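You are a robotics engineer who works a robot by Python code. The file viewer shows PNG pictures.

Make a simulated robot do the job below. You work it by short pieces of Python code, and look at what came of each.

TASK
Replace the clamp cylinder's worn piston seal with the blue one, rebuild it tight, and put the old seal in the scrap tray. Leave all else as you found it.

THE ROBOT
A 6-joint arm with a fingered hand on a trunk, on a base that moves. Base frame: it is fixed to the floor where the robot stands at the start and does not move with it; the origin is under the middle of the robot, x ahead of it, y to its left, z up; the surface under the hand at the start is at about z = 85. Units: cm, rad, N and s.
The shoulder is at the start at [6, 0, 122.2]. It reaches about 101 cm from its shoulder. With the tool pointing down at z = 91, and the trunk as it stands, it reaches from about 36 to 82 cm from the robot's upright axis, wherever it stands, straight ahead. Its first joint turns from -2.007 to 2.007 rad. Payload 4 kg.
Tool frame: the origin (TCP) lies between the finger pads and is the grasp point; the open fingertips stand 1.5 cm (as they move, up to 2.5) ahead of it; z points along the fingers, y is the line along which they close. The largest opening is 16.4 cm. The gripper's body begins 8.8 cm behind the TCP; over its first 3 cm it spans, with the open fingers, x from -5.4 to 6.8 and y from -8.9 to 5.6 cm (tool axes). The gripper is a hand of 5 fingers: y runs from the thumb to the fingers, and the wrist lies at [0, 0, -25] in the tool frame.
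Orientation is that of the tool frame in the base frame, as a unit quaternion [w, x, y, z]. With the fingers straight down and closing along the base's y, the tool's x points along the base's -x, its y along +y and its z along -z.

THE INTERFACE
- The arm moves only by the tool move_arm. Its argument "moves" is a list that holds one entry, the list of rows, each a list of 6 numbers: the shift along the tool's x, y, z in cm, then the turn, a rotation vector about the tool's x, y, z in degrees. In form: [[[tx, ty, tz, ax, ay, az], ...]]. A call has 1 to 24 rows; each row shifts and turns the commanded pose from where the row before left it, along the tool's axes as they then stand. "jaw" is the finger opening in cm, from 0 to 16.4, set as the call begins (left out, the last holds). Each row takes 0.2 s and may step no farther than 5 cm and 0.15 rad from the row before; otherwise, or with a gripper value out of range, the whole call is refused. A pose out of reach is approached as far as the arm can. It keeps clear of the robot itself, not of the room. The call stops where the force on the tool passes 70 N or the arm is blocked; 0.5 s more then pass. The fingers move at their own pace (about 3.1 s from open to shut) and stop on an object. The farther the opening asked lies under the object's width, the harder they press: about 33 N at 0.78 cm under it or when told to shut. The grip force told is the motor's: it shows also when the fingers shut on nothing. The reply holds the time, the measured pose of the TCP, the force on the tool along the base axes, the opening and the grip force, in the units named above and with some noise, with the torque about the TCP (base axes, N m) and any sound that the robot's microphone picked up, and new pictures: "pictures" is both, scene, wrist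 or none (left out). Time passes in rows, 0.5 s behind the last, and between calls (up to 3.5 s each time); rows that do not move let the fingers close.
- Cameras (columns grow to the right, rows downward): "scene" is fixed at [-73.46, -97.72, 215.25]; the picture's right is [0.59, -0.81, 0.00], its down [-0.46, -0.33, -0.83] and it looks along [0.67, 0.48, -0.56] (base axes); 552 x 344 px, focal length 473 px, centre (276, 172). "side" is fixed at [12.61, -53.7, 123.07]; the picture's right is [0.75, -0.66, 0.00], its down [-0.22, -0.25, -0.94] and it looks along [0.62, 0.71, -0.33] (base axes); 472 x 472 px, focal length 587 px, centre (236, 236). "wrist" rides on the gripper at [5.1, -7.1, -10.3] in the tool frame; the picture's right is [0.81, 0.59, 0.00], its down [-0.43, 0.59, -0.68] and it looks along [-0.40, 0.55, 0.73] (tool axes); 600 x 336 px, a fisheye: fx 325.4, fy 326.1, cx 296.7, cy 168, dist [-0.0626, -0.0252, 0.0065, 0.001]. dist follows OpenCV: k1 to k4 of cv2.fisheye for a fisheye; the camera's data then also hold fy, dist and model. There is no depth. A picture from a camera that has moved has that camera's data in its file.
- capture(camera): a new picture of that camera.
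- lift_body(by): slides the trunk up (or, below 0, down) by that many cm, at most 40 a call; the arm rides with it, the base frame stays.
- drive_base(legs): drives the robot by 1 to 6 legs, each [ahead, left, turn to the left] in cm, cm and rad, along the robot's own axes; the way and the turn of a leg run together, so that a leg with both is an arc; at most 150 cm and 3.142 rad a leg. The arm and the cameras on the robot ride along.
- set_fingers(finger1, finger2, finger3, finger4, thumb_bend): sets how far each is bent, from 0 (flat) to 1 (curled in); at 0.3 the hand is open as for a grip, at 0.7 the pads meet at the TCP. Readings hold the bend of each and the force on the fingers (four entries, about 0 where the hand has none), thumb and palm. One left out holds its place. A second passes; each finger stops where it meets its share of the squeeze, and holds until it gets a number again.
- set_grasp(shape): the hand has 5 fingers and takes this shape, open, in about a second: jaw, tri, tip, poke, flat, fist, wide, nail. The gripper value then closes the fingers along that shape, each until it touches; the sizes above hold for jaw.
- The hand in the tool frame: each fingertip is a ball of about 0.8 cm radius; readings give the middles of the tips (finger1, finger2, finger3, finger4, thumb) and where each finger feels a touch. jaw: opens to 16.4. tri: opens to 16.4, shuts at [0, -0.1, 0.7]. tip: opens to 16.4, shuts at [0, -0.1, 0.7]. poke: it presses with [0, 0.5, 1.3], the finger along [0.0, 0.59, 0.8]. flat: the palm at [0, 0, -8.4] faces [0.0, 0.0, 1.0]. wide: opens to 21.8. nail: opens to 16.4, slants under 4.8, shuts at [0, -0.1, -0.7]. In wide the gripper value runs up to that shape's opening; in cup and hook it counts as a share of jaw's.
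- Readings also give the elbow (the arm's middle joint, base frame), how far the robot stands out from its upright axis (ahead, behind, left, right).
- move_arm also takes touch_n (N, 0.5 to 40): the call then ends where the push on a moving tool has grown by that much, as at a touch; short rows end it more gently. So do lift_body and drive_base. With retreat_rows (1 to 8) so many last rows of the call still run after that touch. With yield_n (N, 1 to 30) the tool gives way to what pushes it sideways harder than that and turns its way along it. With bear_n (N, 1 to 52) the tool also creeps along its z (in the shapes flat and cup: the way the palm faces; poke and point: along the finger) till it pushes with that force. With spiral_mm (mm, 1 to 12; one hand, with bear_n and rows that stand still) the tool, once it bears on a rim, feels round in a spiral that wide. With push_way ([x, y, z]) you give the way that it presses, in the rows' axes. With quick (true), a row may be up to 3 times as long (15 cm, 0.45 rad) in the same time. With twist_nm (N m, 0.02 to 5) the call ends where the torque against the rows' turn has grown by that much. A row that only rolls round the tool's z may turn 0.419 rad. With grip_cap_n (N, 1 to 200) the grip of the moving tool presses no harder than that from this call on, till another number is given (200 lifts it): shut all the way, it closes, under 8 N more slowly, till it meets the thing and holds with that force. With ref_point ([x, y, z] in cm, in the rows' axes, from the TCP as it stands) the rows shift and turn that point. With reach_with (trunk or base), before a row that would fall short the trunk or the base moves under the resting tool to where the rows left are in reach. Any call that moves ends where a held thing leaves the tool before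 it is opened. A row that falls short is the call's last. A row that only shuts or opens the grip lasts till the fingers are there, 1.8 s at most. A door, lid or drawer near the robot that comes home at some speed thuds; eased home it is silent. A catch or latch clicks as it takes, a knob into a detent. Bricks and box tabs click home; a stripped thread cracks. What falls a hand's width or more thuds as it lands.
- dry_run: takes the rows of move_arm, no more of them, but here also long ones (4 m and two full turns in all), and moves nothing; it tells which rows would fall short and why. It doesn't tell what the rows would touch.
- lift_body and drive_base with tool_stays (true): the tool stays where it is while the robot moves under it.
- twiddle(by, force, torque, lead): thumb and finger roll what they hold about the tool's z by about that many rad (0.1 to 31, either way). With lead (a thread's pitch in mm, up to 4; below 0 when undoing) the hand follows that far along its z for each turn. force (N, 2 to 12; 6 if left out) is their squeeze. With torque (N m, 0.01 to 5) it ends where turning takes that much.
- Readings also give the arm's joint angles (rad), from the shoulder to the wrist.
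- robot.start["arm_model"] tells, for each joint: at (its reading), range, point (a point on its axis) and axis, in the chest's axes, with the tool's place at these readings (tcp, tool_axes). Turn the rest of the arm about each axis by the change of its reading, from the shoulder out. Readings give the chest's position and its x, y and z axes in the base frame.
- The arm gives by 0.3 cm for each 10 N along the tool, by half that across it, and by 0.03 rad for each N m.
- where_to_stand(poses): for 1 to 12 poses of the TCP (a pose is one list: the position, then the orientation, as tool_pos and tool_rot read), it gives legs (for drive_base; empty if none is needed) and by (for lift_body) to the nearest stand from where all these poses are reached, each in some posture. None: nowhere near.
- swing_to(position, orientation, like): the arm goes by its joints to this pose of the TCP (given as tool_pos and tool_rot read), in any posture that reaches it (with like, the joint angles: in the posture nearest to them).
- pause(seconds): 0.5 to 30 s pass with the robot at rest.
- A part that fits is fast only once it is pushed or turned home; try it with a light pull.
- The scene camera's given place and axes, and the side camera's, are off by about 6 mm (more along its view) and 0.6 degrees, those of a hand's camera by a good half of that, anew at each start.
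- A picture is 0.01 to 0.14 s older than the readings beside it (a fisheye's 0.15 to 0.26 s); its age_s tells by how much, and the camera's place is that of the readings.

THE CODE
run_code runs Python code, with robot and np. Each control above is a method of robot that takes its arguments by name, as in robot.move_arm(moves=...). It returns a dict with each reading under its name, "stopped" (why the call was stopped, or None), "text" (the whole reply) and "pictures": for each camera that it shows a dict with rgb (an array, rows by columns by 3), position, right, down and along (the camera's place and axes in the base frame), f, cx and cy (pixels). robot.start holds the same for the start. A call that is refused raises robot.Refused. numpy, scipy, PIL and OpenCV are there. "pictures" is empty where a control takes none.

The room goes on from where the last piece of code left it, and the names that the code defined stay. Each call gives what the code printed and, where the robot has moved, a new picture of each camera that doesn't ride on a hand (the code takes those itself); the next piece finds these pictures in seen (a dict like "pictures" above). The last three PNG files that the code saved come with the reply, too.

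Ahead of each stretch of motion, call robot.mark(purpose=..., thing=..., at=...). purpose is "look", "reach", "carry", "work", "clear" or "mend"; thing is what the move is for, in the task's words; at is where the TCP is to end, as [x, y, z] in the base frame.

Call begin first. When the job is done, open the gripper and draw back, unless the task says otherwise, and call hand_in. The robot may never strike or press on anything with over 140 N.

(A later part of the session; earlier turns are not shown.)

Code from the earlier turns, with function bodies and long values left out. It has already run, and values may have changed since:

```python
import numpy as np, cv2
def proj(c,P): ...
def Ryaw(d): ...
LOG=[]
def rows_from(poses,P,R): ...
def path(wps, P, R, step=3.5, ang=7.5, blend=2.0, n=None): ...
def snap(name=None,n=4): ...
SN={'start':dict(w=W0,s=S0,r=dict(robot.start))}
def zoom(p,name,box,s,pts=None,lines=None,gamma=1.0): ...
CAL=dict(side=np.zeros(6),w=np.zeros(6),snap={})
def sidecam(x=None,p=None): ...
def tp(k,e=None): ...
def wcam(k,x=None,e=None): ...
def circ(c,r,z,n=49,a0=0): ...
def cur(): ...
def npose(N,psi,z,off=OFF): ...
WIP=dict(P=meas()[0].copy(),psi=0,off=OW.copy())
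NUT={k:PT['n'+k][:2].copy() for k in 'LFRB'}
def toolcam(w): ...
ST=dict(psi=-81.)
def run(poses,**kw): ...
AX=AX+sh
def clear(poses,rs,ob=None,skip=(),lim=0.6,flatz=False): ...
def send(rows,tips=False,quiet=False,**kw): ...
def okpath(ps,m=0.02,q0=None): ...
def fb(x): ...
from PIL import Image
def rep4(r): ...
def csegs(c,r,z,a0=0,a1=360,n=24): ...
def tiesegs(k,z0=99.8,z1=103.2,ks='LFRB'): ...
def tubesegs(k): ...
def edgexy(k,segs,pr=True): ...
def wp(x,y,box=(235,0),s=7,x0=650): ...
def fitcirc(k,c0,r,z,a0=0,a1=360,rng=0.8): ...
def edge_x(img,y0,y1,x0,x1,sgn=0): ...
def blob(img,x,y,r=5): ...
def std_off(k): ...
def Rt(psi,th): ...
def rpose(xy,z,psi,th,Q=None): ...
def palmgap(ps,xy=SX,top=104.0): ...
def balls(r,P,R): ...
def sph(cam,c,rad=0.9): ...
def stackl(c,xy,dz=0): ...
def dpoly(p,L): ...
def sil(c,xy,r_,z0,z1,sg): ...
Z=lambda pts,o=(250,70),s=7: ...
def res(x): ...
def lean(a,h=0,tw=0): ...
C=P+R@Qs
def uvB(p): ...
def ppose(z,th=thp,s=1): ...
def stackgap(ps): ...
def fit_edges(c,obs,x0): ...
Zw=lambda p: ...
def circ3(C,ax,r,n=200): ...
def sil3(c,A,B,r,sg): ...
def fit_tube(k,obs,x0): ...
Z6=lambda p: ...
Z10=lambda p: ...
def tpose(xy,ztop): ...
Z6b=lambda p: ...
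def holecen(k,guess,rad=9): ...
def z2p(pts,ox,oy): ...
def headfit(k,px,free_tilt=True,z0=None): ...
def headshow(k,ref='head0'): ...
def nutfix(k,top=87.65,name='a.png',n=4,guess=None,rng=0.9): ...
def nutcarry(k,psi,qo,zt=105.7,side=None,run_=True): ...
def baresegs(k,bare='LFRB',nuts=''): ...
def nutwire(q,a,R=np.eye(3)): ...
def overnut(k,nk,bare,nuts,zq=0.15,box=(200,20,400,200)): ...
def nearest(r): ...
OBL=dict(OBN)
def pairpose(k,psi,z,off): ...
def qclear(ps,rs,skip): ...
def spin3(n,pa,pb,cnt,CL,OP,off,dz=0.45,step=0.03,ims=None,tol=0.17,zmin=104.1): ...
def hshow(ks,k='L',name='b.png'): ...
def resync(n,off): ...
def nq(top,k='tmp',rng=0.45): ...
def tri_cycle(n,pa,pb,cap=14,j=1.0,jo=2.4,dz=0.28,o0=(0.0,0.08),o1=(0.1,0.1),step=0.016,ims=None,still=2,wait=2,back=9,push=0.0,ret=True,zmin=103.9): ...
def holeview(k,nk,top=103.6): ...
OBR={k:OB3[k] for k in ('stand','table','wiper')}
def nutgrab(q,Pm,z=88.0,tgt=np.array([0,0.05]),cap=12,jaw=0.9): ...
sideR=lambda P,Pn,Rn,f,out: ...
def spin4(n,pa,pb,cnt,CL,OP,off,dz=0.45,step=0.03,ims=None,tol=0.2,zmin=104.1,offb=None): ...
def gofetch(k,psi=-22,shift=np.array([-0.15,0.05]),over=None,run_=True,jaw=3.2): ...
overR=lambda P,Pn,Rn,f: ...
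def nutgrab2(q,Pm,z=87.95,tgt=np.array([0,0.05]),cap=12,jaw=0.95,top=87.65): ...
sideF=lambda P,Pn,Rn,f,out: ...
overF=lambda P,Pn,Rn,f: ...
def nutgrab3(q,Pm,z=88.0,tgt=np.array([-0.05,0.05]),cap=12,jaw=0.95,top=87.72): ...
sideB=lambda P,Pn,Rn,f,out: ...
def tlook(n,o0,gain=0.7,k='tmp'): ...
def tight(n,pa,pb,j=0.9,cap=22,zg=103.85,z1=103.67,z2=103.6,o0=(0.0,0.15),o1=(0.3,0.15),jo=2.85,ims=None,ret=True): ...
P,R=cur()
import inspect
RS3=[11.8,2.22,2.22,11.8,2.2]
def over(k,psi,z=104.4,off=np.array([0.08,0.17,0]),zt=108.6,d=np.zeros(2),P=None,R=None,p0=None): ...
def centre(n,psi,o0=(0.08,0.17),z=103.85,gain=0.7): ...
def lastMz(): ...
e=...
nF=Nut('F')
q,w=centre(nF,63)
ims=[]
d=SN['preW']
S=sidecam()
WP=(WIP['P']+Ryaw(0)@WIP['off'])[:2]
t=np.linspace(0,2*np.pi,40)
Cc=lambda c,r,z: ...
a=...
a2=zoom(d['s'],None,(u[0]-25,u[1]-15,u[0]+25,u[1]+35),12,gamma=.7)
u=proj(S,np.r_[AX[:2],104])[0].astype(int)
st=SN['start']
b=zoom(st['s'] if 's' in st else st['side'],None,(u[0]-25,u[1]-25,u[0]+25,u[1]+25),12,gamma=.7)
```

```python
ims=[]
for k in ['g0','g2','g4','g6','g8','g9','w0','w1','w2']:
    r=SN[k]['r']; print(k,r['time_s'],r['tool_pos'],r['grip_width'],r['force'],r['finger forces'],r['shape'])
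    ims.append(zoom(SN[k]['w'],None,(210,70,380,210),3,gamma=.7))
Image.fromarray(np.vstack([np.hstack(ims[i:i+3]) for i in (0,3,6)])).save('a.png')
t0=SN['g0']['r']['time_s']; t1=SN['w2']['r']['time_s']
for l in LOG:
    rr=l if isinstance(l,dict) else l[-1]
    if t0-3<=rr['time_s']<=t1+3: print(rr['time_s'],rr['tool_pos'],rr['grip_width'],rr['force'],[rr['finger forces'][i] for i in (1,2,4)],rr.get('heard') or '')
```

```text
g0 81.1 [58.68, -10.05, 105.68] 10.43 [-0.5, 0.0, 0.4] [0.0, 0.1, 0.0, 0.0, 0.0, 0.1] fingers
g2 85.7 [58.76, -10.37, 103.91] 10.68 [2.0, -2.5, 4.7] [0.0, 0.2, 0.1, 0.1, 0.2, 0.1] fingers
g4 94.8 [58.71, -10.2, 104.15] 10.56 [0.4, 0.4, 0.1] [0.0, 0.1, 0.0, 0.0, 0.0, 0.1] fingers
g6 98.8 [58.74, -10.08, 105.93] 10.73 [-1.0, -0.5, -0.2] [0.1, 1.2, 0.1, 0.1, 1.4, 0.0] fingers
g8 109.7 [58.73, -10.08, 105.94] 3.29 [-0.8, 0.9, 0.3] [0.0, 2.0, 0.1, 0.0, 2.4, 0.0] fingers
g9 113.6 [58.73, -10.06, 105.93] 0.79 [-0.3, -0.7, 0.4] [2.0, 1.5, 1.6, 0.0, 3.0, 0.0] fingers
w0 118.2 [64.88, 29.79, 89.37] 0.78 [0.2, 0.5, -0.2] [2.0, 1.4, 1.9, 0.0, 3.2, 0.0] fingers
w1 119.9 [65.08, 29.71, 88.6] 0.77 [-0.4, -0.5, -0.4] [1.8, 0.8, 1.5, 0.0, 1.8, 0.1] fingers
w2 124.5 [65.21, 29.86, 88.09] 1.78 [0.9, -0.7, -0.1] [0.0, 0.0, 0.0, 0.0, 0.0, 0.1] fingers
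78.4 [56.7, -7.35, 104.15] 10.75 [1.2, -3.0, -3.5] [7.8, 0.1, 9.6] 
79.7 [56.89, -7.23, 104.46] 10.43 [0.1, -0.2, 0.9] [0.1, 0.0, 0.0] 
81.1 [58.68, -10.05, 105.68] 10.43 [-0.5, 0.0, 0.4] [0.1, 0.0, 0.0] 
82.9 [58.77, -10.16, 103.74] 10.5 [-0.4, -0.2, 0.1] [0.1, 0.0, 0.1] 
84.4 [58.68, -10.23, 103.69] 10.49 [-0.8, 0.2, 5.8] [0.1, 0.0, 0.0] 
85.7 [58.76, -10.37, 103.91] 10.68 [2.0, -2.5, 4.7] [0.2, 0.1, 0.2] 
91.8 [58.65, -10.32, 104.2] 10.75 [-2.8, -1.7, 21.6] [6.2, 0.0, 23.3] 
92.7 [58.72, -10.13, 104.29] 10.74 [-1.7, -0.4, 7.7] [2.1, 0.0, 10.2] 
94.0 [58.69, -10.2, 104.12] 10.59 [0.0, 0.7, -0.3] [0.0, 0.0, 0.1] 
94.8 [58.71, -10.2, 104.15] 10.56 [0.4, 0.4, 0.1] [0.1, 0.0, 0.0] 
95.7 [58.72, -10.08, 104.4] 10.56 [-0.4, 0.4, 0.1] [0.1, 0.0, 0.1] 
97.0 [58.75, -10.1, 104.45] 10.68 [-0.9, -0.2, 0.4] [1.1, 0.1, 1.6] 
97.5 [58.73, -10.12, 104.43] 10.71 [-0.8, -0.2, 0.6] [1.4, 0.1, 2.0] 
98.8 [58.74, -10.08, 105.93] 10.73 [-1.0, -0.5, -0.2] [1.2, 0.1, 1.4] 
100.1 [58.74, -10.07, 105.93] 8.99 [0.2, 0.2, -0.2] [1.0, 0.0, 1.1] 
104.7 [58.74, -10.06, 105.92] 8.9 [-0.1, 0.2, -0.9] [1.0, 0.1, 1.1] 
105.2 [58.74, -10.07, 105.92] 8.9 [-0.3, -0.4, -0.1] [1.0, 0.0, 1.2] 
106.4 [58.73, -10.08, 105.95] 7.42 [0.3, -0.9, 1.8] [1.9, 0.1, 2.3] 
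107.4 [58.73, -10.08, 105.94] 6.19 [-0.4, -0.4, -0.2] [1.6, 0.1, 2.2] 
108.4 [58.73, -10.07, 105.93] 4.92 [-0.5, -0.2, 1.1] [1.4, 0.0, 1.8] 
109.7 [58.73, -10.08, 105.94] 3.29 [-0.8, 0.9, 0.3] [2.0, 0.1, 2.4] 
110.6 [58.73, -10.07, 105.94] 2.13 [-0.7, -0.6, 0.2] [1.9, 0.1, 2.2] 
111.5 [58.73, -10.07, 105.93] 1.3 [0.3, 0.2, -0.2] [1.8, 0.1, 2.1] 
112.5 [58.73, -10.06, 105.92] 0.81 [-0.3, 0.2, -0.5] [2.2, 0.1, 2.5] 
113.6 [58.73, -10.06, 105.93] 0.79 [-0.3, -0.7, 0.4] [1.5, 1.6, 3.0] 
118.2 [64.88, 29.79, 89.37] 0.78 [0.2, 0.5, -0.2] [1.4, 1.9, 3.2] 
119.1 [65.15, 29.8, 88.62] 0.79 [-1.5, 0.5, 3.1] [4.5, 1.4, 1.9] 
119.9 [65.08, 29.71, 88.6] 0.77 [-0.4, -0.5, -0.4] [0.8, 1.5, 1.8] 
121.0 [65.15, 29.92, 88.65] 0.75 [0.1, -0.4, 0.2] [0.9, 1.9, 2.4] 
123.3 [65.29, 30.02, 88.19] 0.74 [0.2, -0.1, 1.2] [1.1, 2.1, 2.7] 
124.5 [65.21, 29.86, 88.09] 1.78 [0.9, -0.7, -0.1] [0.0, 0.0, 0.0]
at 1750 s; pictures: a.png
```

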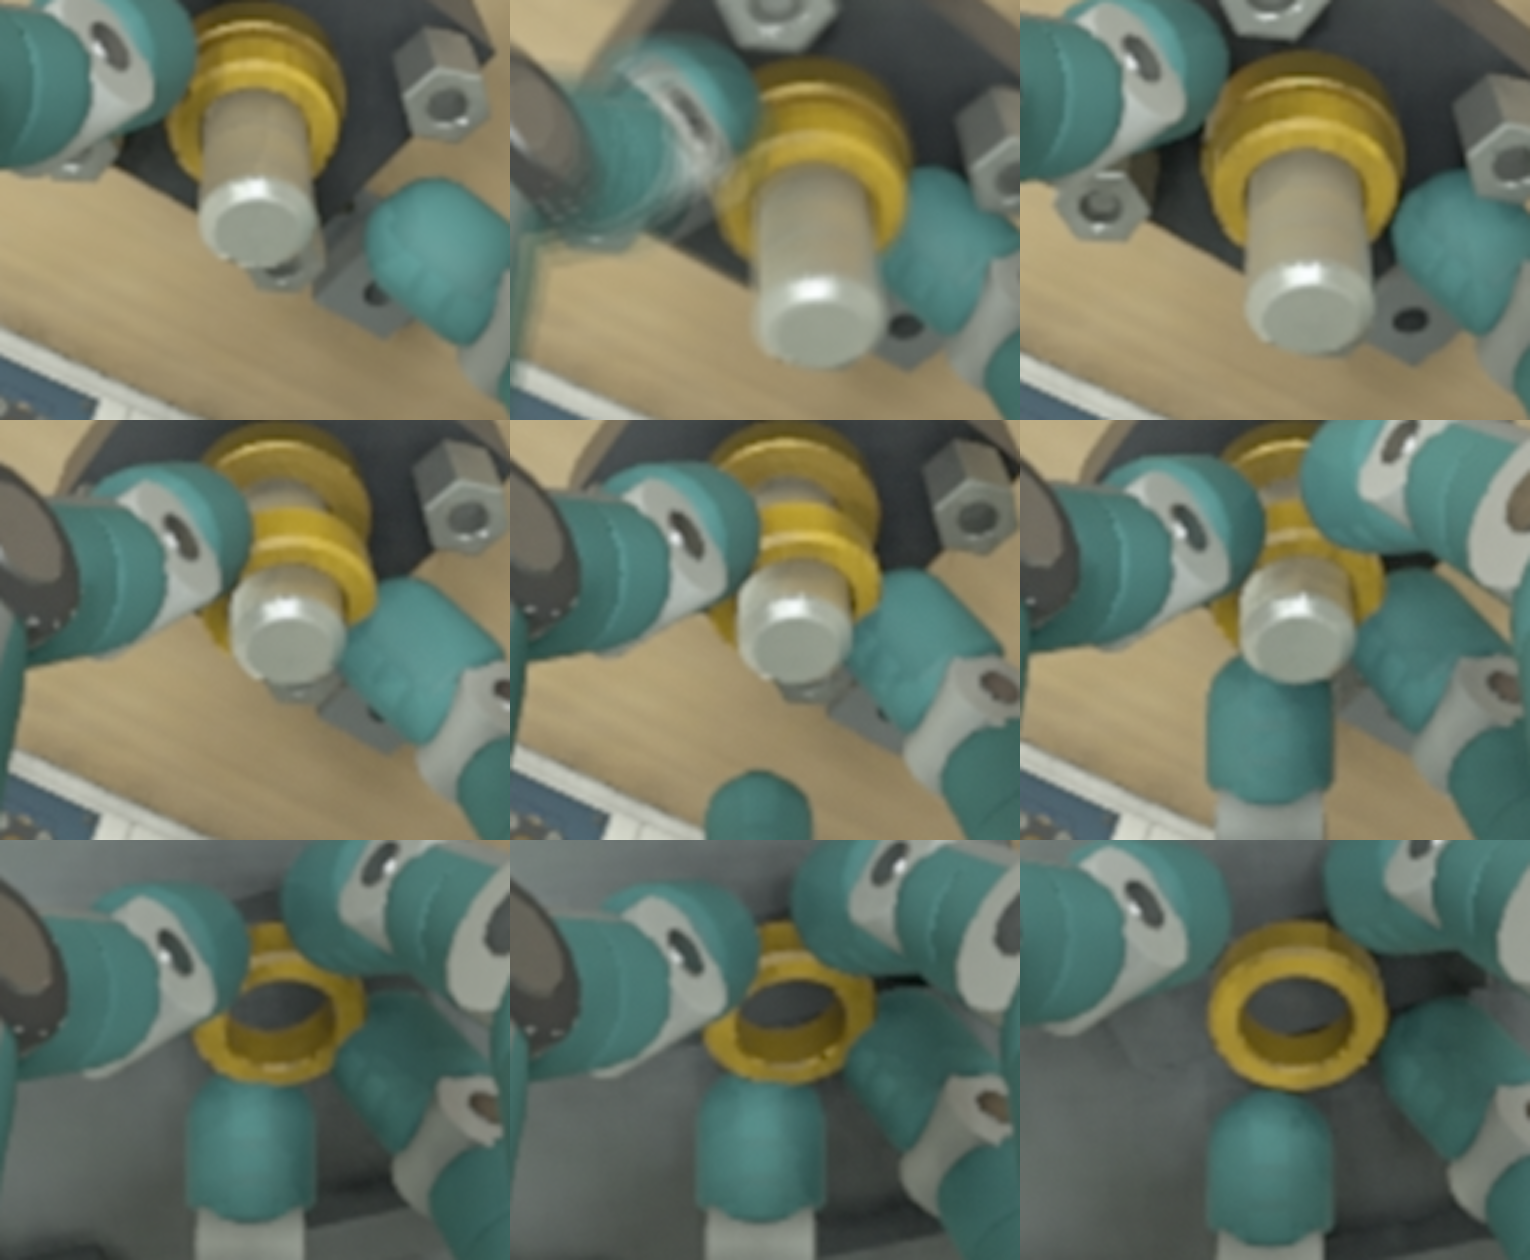

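```python
robot.mark(purpose='reach',thing='rod wiper ring',at=[64.7,30.1,87.8])
P0,R0=cur(); OW=np.array([0,0.12,0])
Pw,Rw=npose(WP,-18,89.6,OW)
ps0=[(P0+[0,0,0.9],R0),(P0+[0,0,2.8],R0),(P0+[0,0.4,5.0],Ryaw(61))]
ps1=path([(P0+[0.5,9,6.5],Ryaw(42)),(Pw+[-0.8,-3,7],Ryaw(-13)),(Pw,Rw)],ps0[-1][0],ps0[-1][1],step=4.2,ang=8.2,blend=3.5)
ps=ps0+ps1+[(Pw,Rw)]
clear(ps[:6],RS3,ob=OBL,lim=0.6); clear(ps[3:],[11.8,3.1,3.1,11.8,3.1],ob=OBL,lim=1.5); clear(ps,[11.8,3.1,3.1,11.8,3.1],ob=OBR,lim=1.5); print(len(ps),okpath(ps))
rows=rows_from(ps,P0,R0); print(np.abs(np.array(rows)).max(0))
```

```text
{'gland': (0.54, 'T.3', 0), 'tR': (0.21, 'T.2', 0), 'nF': (0.37, '2.3', 0), 'nR': (-0.3, 'T.3', 0)}
{'rod': (1.01, 'T.3', 0)}
{'wiper': (1.29, '3.3', 17)}
joint margin [1.48 0.65 0.71 2.86 0.44 0.11] max step 0.20 end [-0.47  1.03  1.23 -0.    0.89 -0.78]
18 True
[3.   3.39 3.42 0.   0.   7.6 ]
at 1750 s; pictures: none, as the robot has not moved
```

```python
r=send(rows[:3],quiet=True); assert not r['stopped']
r=send(rows[3:],jaw=4.4,grip_cap_n=8); ST['psi']=-18.0
d=snap('wp0',4); c=wcam('wp0')
zoom(d['w'],'a.png',(200,40,400,210),5,gamma=.7,lines=[proj(c,circ(WP,1.33,87.3)),proj(c,circ(WP,0.88,87.3))]); print(tp('wp0')[0],cur()[0])
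```

```text
t 1753.9 P [64.29 30.22 89.93] rv [ -0.12   0.   -17.49] F [0.0, -0.1, -0.4] M [-0.02, 0.0, 0.0] w 4.43 g 0.0 ff [0.0, 0.1, 0.0, 0.1, 0.0, 0.1] STOP: None
[64.23 30.25 89.97] [64.65 29.98 89.6 ]
at 1754 s; pictures: scene, side, a.png
```

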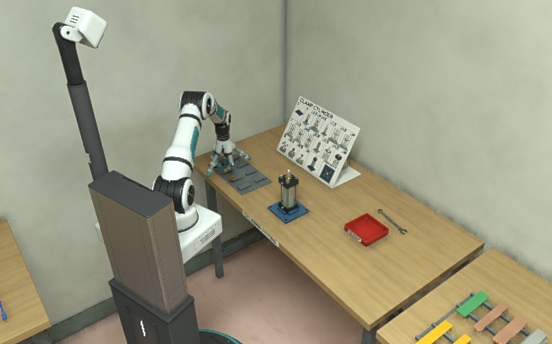

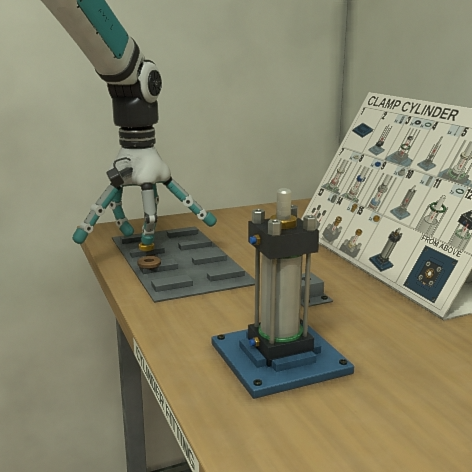

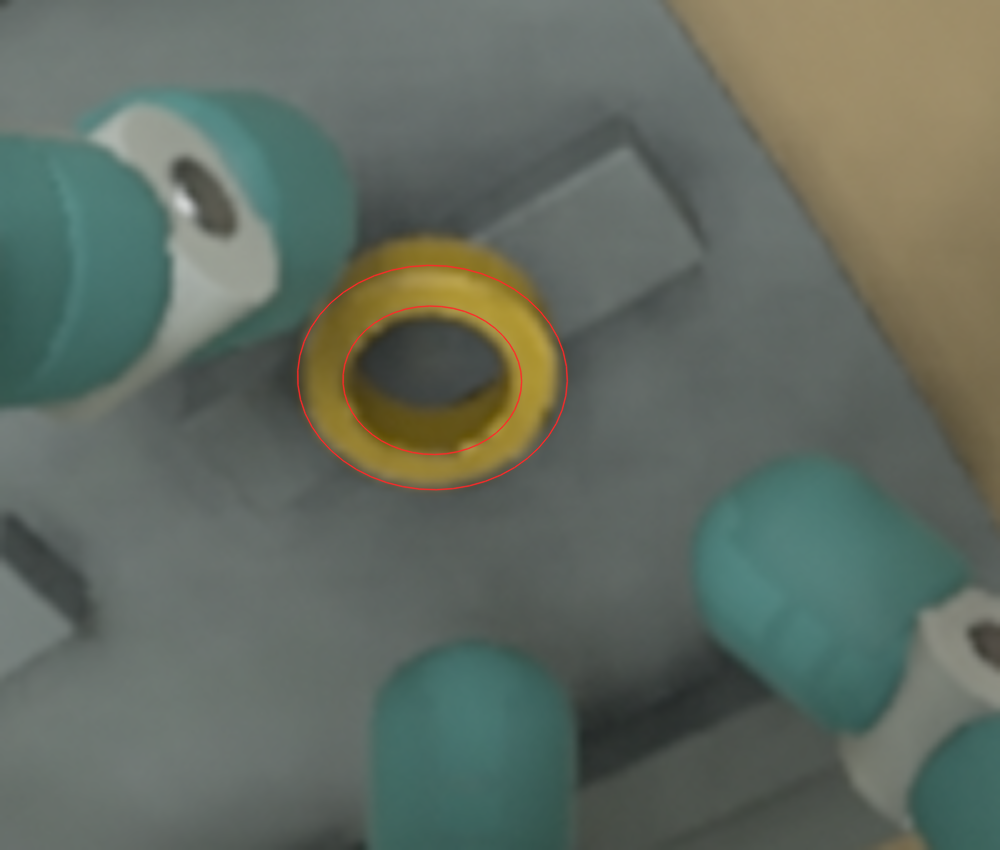

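```python
P0,R0=cur(); err=tp('wp0')[0]-P0
Pg,Rg=npose(WP,-18,87.7,OW); Pc=Pg-0.7*err
ps=[(P0+(Pc-P0)*np.array([.7,.7,.4]),Rg),(P0+(Pc-P0)*np.array([1,1,.85]),Rg),(Pc,Rg),(Pc,Rg)]
r=send(rows_from(ps,P0,R0))
d=snap('wp1',4); c=wcam('wp1')
a=zoom(d['w'],None,(200,40,400,210),5,gamma=.7,lines=[proj(c,circ(WP,1.28,87.3)),proj(c,circ(WP,0.82,87.3))]); print(tp('wp1')[0],Pg)
u=proj(S,np.r_[WP,87.2])[0].astype(int)
Image.fromarray(np.hstack([a,zoom(d['s'],None,(u[0]-25,u[1]-25,u[0]+25,u[1]+25),17,gamma=.7)])).save('a.png')
```

```text
t 1754.9 P [64.7  30.01 87.72] rv [ -0.23  -0.23 -17.36] F [-0.2, 0.5, -0.6] M [-0.01, -0.01, 0.02] w 4.43 g 0.0 ff [0.0, 0.0, 0.1, 0.0, 0.0, 0.1] STOP: None
[64.57 30.1  87.72] [64.65 29.98 87.7 ]
at 1755 s; pictures: scene, side, a.png
```

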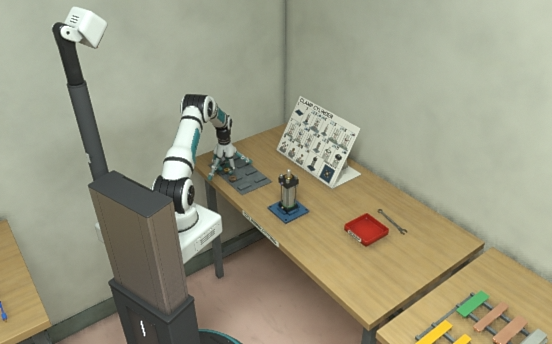

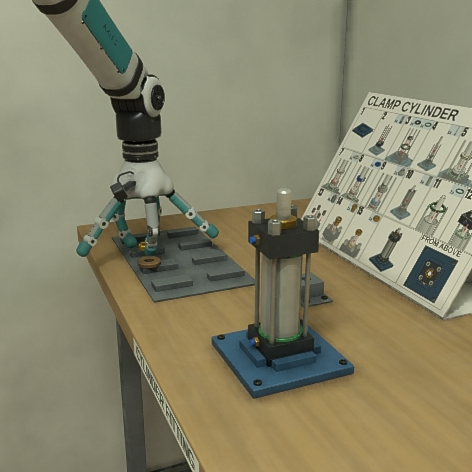

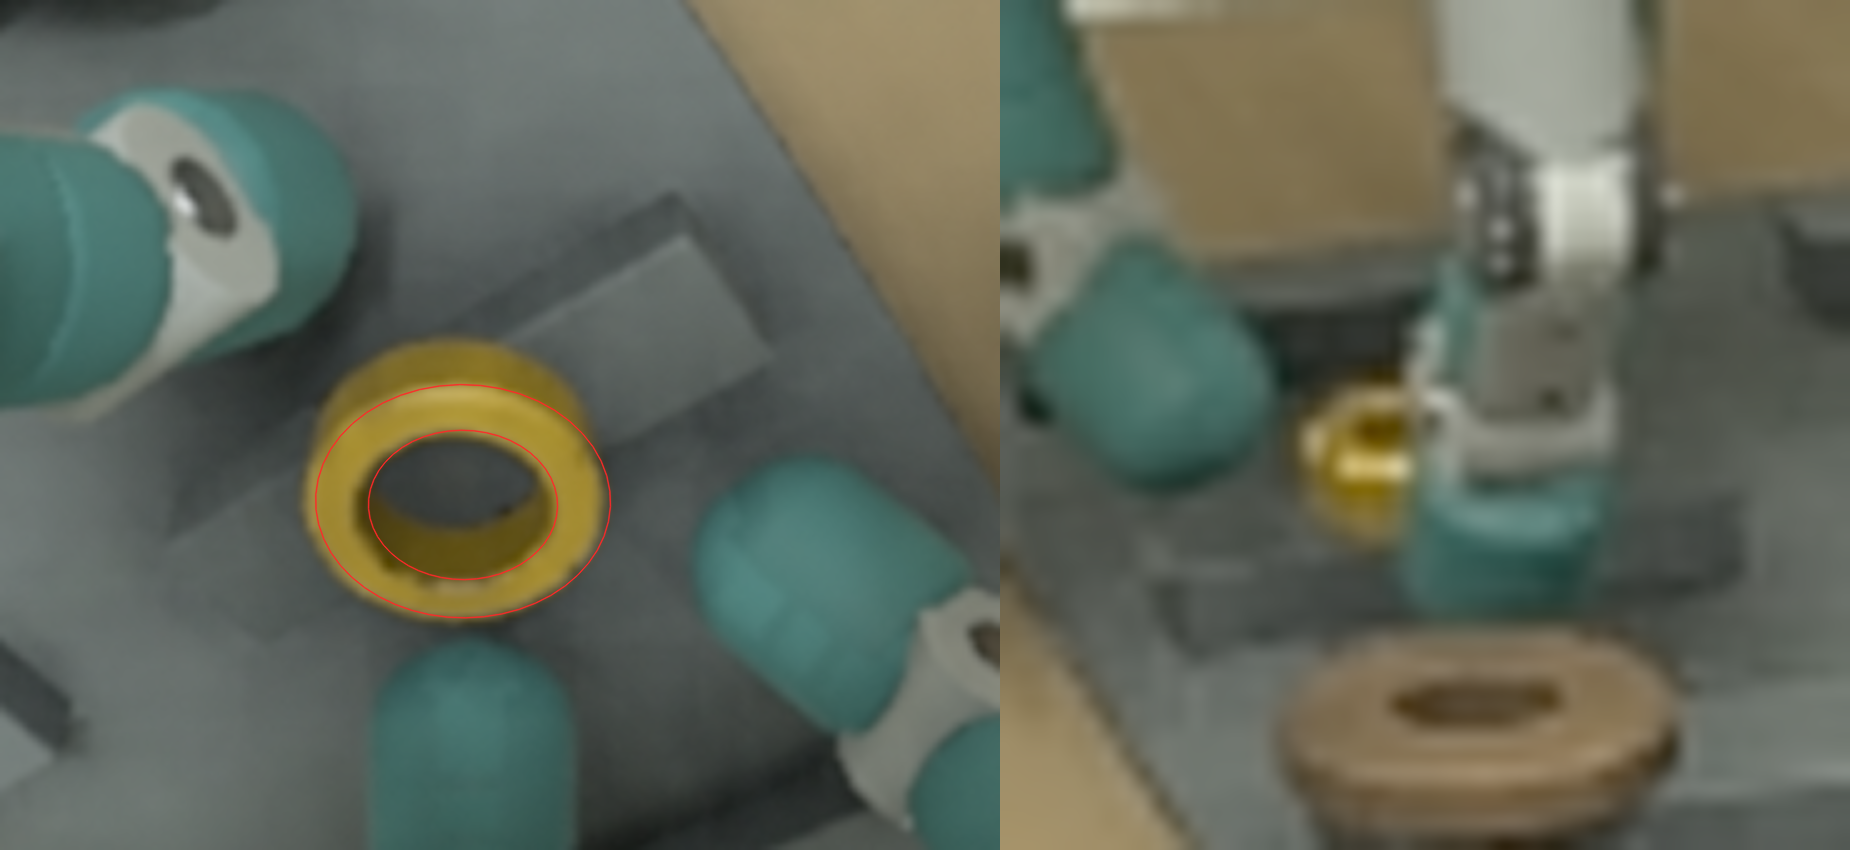

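```python
r=send([[0]*6]*4,jaw=1.9,grip_cap_n=8); print(r['fingertips'],r.get('touch'))
d=snap('wp2',3); c=wcam('wp2')
a=zoom(d['w'],'a.png',(200,40,400,210),5,gamma=.7,lines=[proj(c,circ(WP,1.28,87.3)),proj(c,circ(WP,0.82,87.3))])
```

```text
t 1756.8 P [64.7  30.   87.71] rv [ -0.23  -0.23 -17.36] F [-0.8, -0.2, 1.1] M [-0.01, 0.03, -0.03] w 2.55 g 7.0 ff [0.0, 2.6, 2.8, 0.1, 4.2, 0.0] STOP: None
   extra {'mean force': [-0.04, 0.24, -0.16], 'touch': [None, [0.75, 1.01, 0.7], [-0.84, 1.08, 0.57], None, [0.06, -1.31, 0.58]]}
[[9.29, -3.05, 0.26], [1.18, 1.56, 0.59], [-1.07, 1.65, 0.57], [-9.77, -3.11, 0.21], [0.01, -1.93, 0.56]] [None, [0.75, 1.01, 0.7], [-0.84, 1.08, 0.57], None, [0.06, -1.31, 0.58]]
at 1757 s; pictures: scene, side, a.png
```

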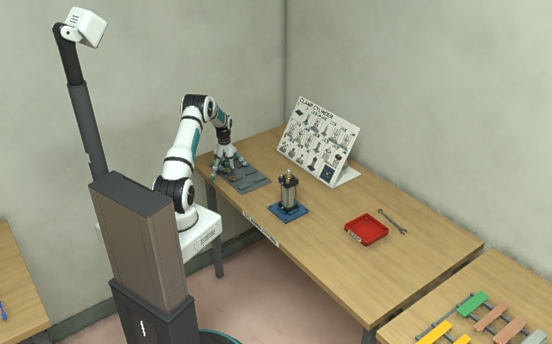

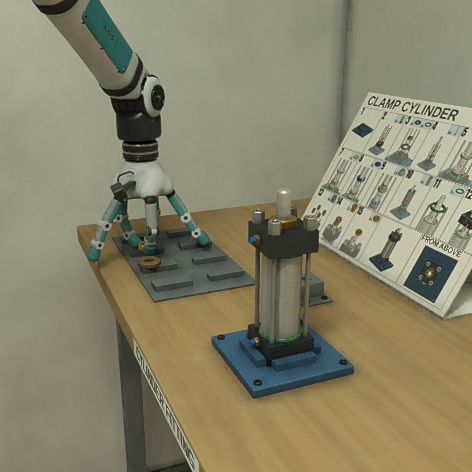

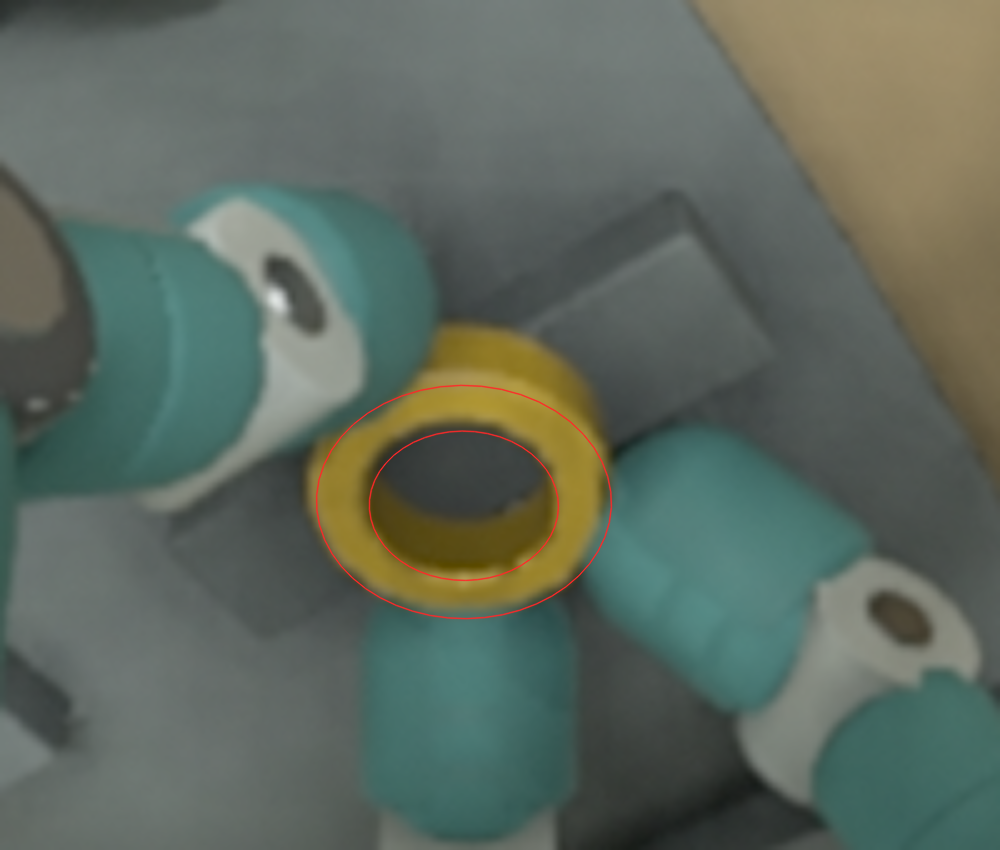

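```python
robot.mark(purpose='carry',thing='rod wiper ring',at=[58.2,-9.8,105.1])
P0,R0=cur(); ORW=np.array([0,0.03,0])
Pt,Rt=npose(AX[:2],-45,108.2,ORW)
ps0=[(P0+[0,0,0.7],R0),(P0+[0,0,2.3],R0)]
ps1=path([(P0+[-1,-4,10],Ryaw(-21)),(Pt+[1.5,12,3.2],Ryaw(-38)),(Pt+[0,0,2.6],Rt),(Pt,Rt)],ps0[-1][0],R0,step=3.8,ang=8.2,blend=3.0)
ps=ps0+ps1+[(Pt,Rt)]*2
clear(ps,[9.8,1.95,1.95,10.2,1.95],ob=OBL,lim=1.5); clear(ps[1:],[9.8,1.95,1.95,10.2,1.95],ob=OBR,lim=1.5); print(len(ps),okpath(ps))
print(np.array([p for p,_ in ps[-9:]]).round(1))
r=run(ps); ST['psi']=-45.0
d=snap('wp3',4); c=wcam('wp3'); print(tp('wp3')[0],cur()[0])
a=zoom(d['w'],None,(200,20,400,210),4,gamma=.7,lines=[proj(c,circ(AX,0.8,106.1))])
u=proj(S,np.r_[AX[:2],106])[0].astype(int)
Image.fromarray(np.hstack([a,zoom(d['s'],None,(u[0]-38,u[1]-38,u[0]+38,u[1]+38),10,gamma=.7)])).save('a.png')
```

```text
{'rod': (0.91, '2.3', 16)}
{'wiper': (0.69, '2.3', 0)}
joint margin [1.49 0.69 0.8  2.86 0.38 2.03] max step 0.08 end [ 0.19  0.41  1.77 -0.    0.96 -0.97]
19 True
[[ 60.5   6.8 108.7]
 [ 59.9   3.6 110.4]
 [ 59.4   0.3 111.2]
 [ 59.   -3.3 111.1]
 [ 58.5  -7.  110.9]
 [ 58.2  -9.6 109.8]
 [ 58.2  -9.8 108.2]
 [ 58.2  -9.8 108.2]
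 [ 58.2  -9.8 108.2]]
t 1760.8 P [ 58.11  -9.63 108.38] rv [  0.12   0.35 -44.31] F [-0.7, 0.4, 0.5] M [0.0, 0.03, 0.0] w 2.52 g 8.1 ff [0.0, 3.0, 3.7, 0.1, 5.4, 0.0] STOP: None
   extra {'mean force': [-0.28, -0.17, -0.33], 'touch': [None, [0.72, 0.98, 0.66], [-0.79, 1.03, 0.66], None, [0.02, -1.35, 0.5]]}
[ 58.13  -9.59 108.37] [ 58.17  -9.83 108.2 ]
at 1761 s; pictures: scene, side, a.png
```

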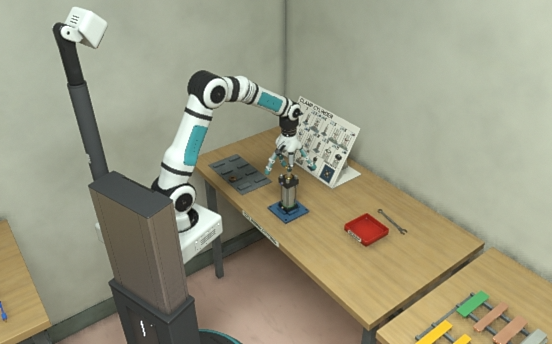

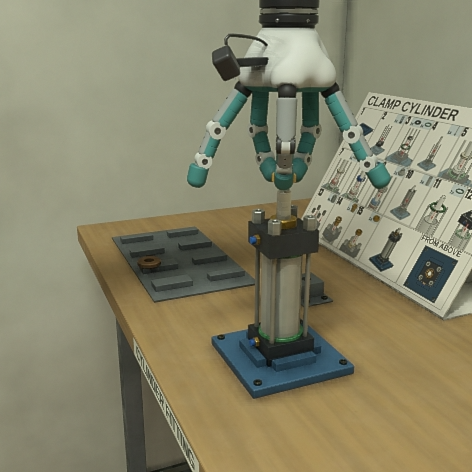

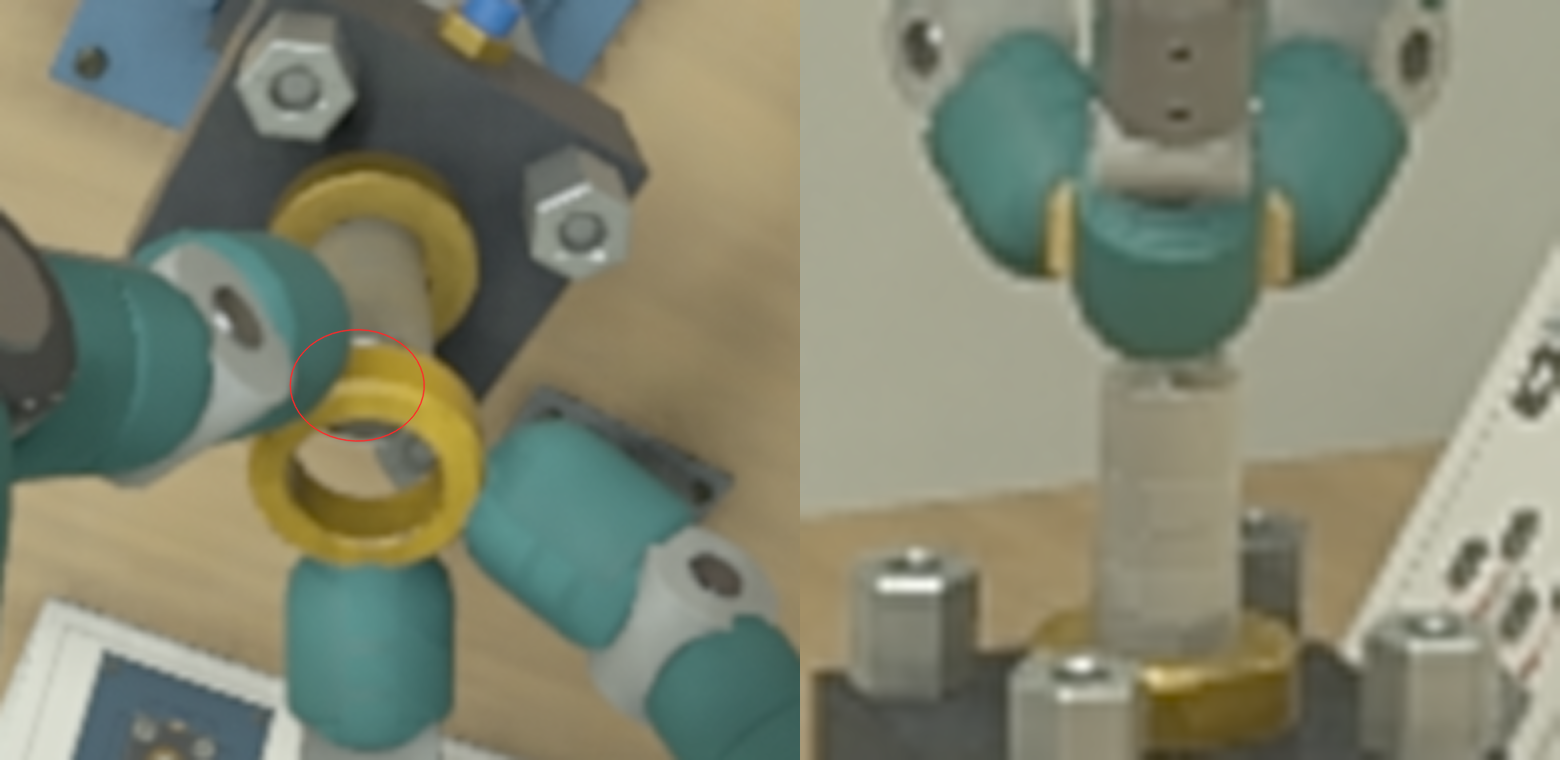

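```python
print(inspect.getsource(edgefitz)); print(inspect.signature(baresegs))
e=edgefitz('wp3',baresegs('wp3',[],['L','F'])); print(e,CAL['snap'].get('wp3'))
P,R=tp('wp3'); print(P)
tc=toolcam(SN['wp3']['w']); c=wcam('wp3')
ctr=P+R@np.array([0,0.0,0.35]); print('ring',ctr)
zoom(SN['wp3']['w'],'a.png',(240,20,380,180),7,gamma=.7,lines=[proj(c,circ(AX,0.8,106.1)),proj(c,circ(AX,0.8,103.1)),proj(c,circ(AX,1.5,103.1)),proj(c,circ(ctr,1.3,ctr[2])),proj(c,circ(ctr,.84,ctr[2])),proj(c,circ(ctr,.84,ctr[2]-.85))]+[proj(c,circ(NUT[k],.31,103.6)) for k in 'LF'])
```

```text
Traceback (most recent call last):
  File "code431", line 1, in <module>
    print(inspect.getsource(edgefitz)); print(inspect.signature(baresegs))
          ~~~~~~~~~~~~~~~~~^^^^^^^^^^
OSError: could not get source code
at 1761 s; pictures: none, as the robot has not moved
```

```python
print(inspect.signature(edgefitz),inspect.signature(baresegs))
e=edgefitz('wp3',baresegs('wp3',[],['L','F'])); print(e,CAL['snap'].get('wp3'))
P,R=tp('wp3'); print(P)
c=wcam('wp3')
ctr=P+R@np.array([0,0.0,0.35]); print('ring',ctr)
zoom(SN['wp3']['w'],'a.png',(240,20,380,180),7,gamma=.7,lines=[proj(c,circ(AX,0.8,106.1)),proj(c,circ(AX,0.8,103.1)),proj(c,circ(AX,1.5,103.1)),proj(c,circ(ctr,1.3,ctr[2])),proj(c,circ(ctr,.84,ctr[2])),proj(c,circ(ctr,.84,ctr[2]-.85))]+[proj(c,circ(NUT[k],.31,103.6)) for k in 'LF']);
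```

```text
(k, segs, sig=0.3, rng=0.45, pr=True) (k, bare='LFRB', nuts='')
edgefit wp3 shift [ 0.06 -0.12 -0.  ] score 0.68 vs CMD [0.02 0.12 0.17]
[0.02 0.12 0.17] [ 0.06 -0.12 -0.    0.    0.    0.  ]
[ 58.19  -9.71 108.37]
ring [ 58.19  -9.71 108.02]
at 1761 s; pictures: a.png
```

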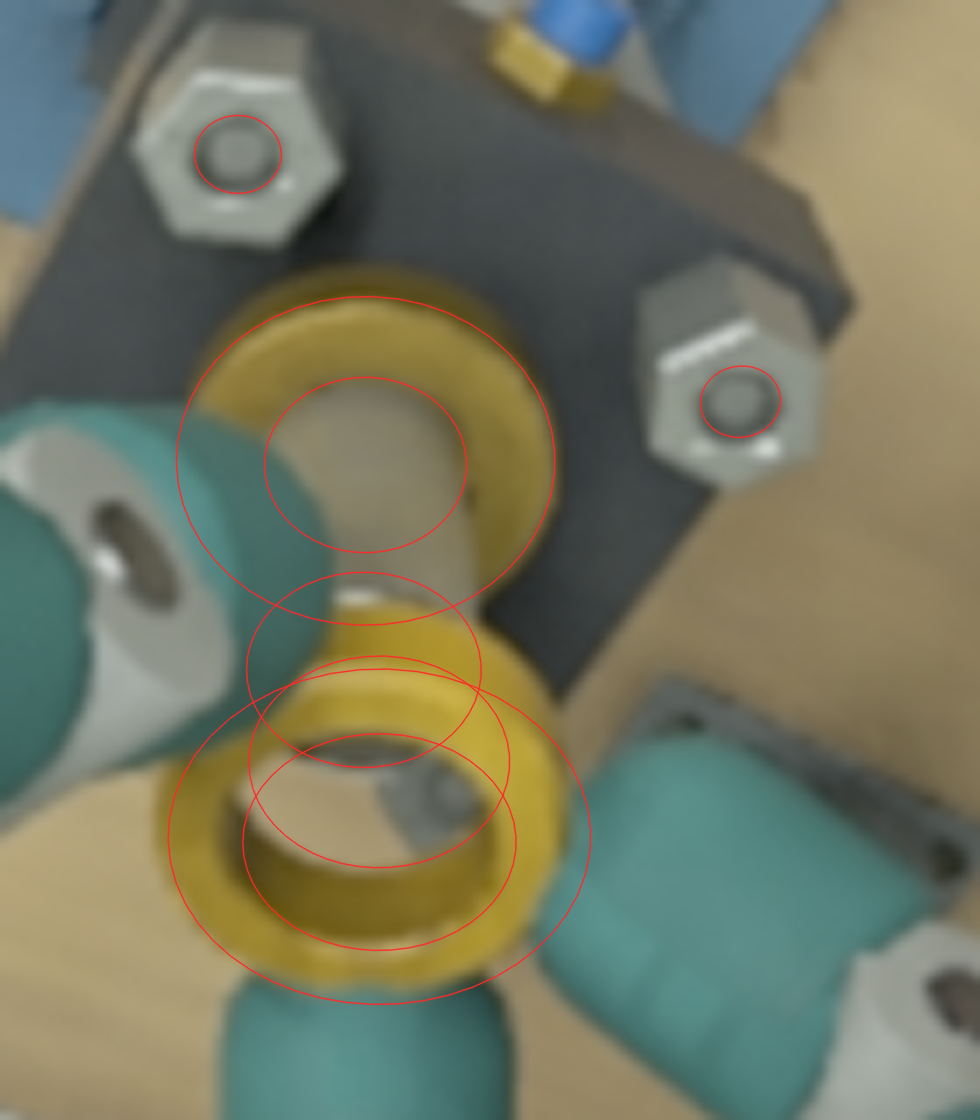

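```python
rows=[[0,0,dz,0,0,0] for dz in (0.45,0.35,0.3,0.3,0.4,0.45,0.45,0.35,0.1)]+[[0]*6]
r=send(rows,touch_n=3.0)
d=snap('wp4',4); print(tp('wp4')[0],cur()[0])
a=zoom(d['w'],None,(200,20,400,210),4,gamma=.7)
Image.fromarray(np.hstack([a,zoom(d['s'],None,(u[0]-38,u[1]-30,u[0]+38,u[1]+46),10,gamma=.7)])).save('a.png')
```

```text
t 1763.0 P [ 58.06  -9.77 105.27] rv [  0.12   0.35 -44.31] F [1.2, -0.2, 0.0] M [0.0, 0.0, 0.01] w 2.52 g 7.9 ff [0.0, 2.7, 4.2, 0.0, 5.7, 0.1] STOP: None
   extra {'touch': [None, [0.74, 0.98, 0.6], [-0.85, 1.0, 0.53], None, [0.06, -1.23, 0.51]]}
[ 58.06  -9.67 105.19] [ 58.17  -9.83 105.05]
at 1763 s; pictures: scene, side, a.png
```

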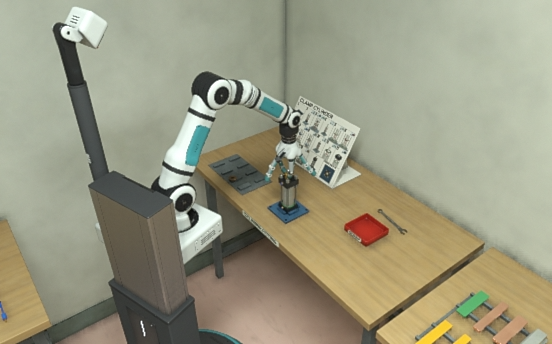

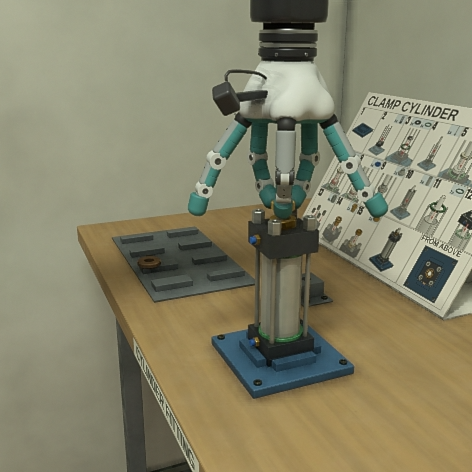

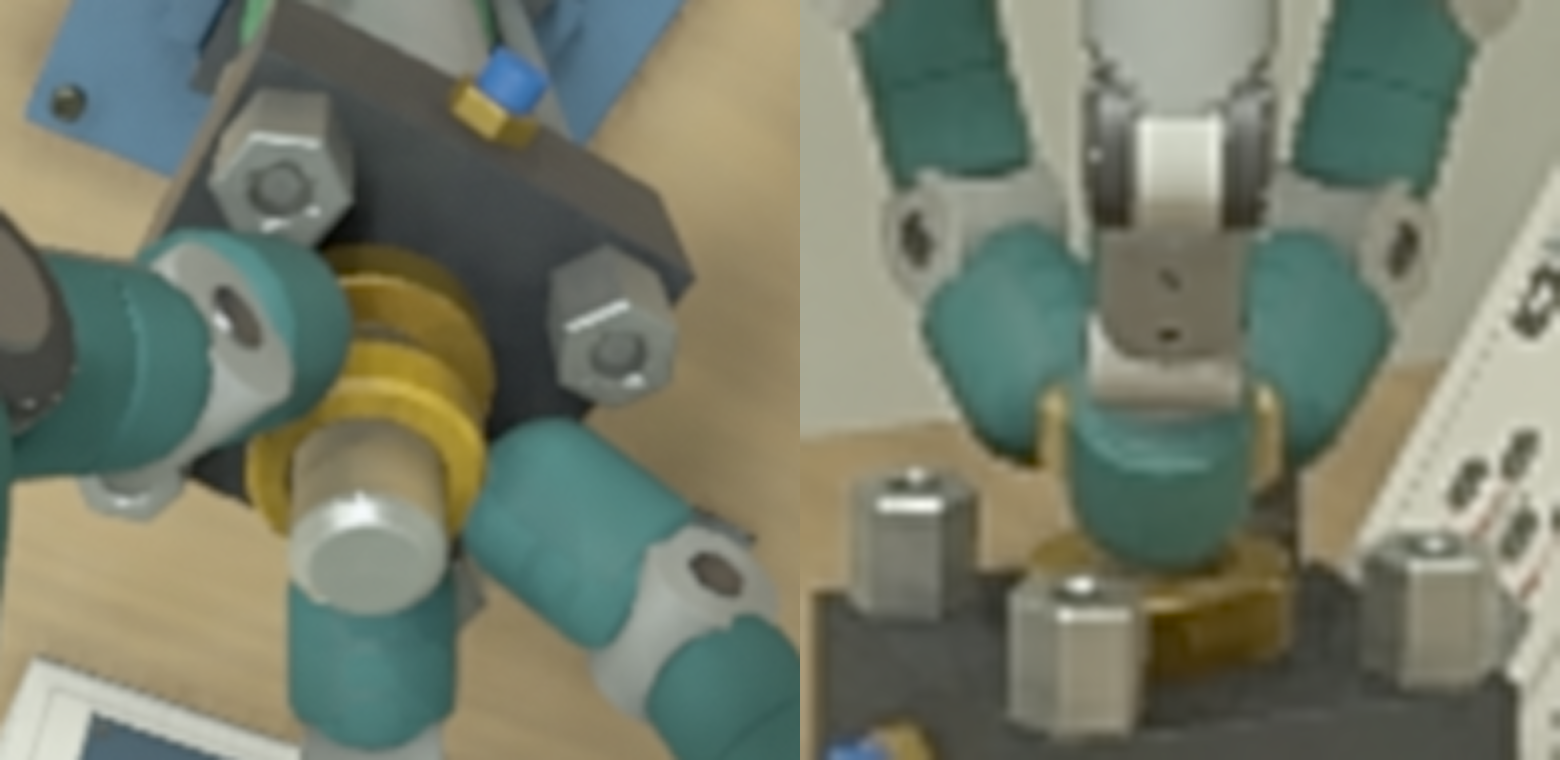

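```python
r=send([[0]*6]*3+[[0,0,-0.35,0,0,0],[0,0,-0.25,0,0,0],[0]*6],jaw=3.3); print(r.get('heard'))
d=snap('wp5',4); print(tp('wp5')[0],cur()[0])
e=edgefitz('wp5',baresegs('wp5',[],['L','F'])); c=wcam('wp5')
a=zoom(d['w'],None,(200,20,400,210),4,gamma=.7,lines=[proj(c,circ(AX,1.3,103.95))])
Image.fromarray(np.hstack([a,zoom(d['s'],None,(u[0]-38,u[1]-30,u[0]+38,u[1]+46),10,gamma=.7)])).save('a.png')
```

```text
t 1765.4 P [ 58.1   -9.77 105.72] rv [  0.12   0.35 -44.31] F [-0.6, 0.0, -0.9] M [-0.02, 0.0, -0.01] w 3.37 g 0.0 ff [0.0, 0.0, 0.0, 0.0, 0.0, 0.0] STOP: None
None
[ 58.13  -9.69 105.72] [ 58.17  -9.83 105.65]
edgefit wp5 shift [ 0.07 -0.02  0.  ] score 0.64 vs CMD [0.03 0.13 0.08]
at 1765 s; pictures: scene, side, a.png
```

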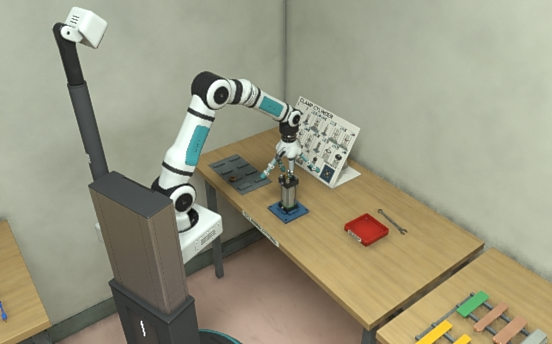

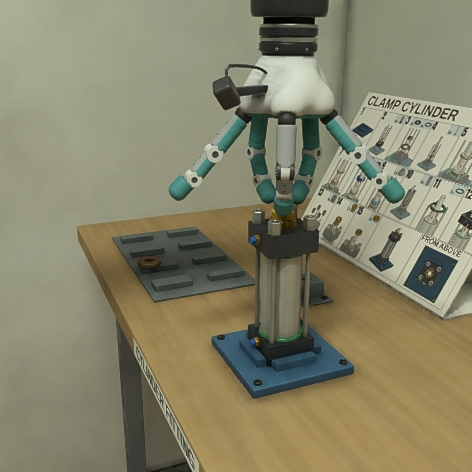

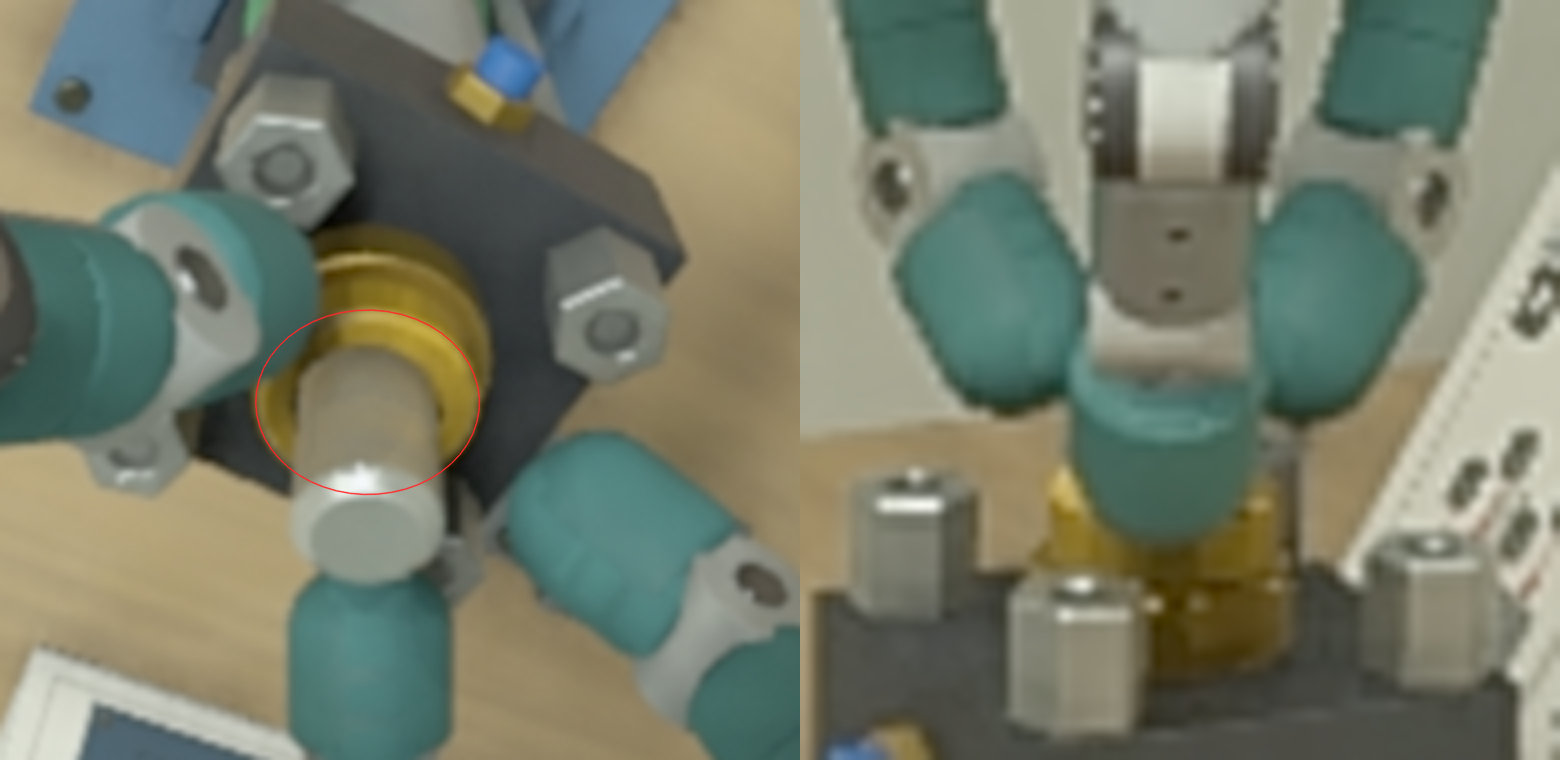

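```python
robot.mark(purpose='work',thing='rod wiper ring, pressing it home',at=[58.2,-9.8,105.1])
r=send([[0]*6]*3,jaw=1.85,grip_cap_n=12); print(r['fingertips'])
if max(r['finger forces'])<1.5:
    r=send([[0,0,0.2,0,0,0]]*2+[[0,0,0.12,0,0,0]]*4,touch_n=9); print(r['fingertips'],r.get('touch'),r.get('heard'))
d=snap('wp6',4)
a=zoom(d['w'],None,(200,20,400,210),4,gamma=.7)
Image.fromarray(np.hstack([a,zoom(d['s'],None,(u[0]-38,u[1]-30,u[0]+38,u[1]+46),10,gamma=.7)])).save('a.png')
```

```text
t 1767.3 P [ 58.11  -9.78 105.69] rv [  0.12   0.35 -44.31] F [-0.3, -0.5, 0.1] M [0.02, 0.02, 0.0] w 2.05 g 6.2 ff [0.1, 1.7, 2.1, 0.0, 3.1, 0.1] STOP: None
   extra {'mean force': [0.11, 0.24, -0.03], 'touch': [None, [0.39, 0.72, 0.36], [-0.44, 0.67, 0.5], None, [0.0, -0.89, 0.39]]}
[[10.11, -3.22, 0.04], [0.85, 1.19, 0.46], [-0.92, 1.2, 0.53], [-10.05, -3.28, -0.07], [0.03, -1.39, 0.37]]
at 1767 s; pictures: scene, side, a.png
```

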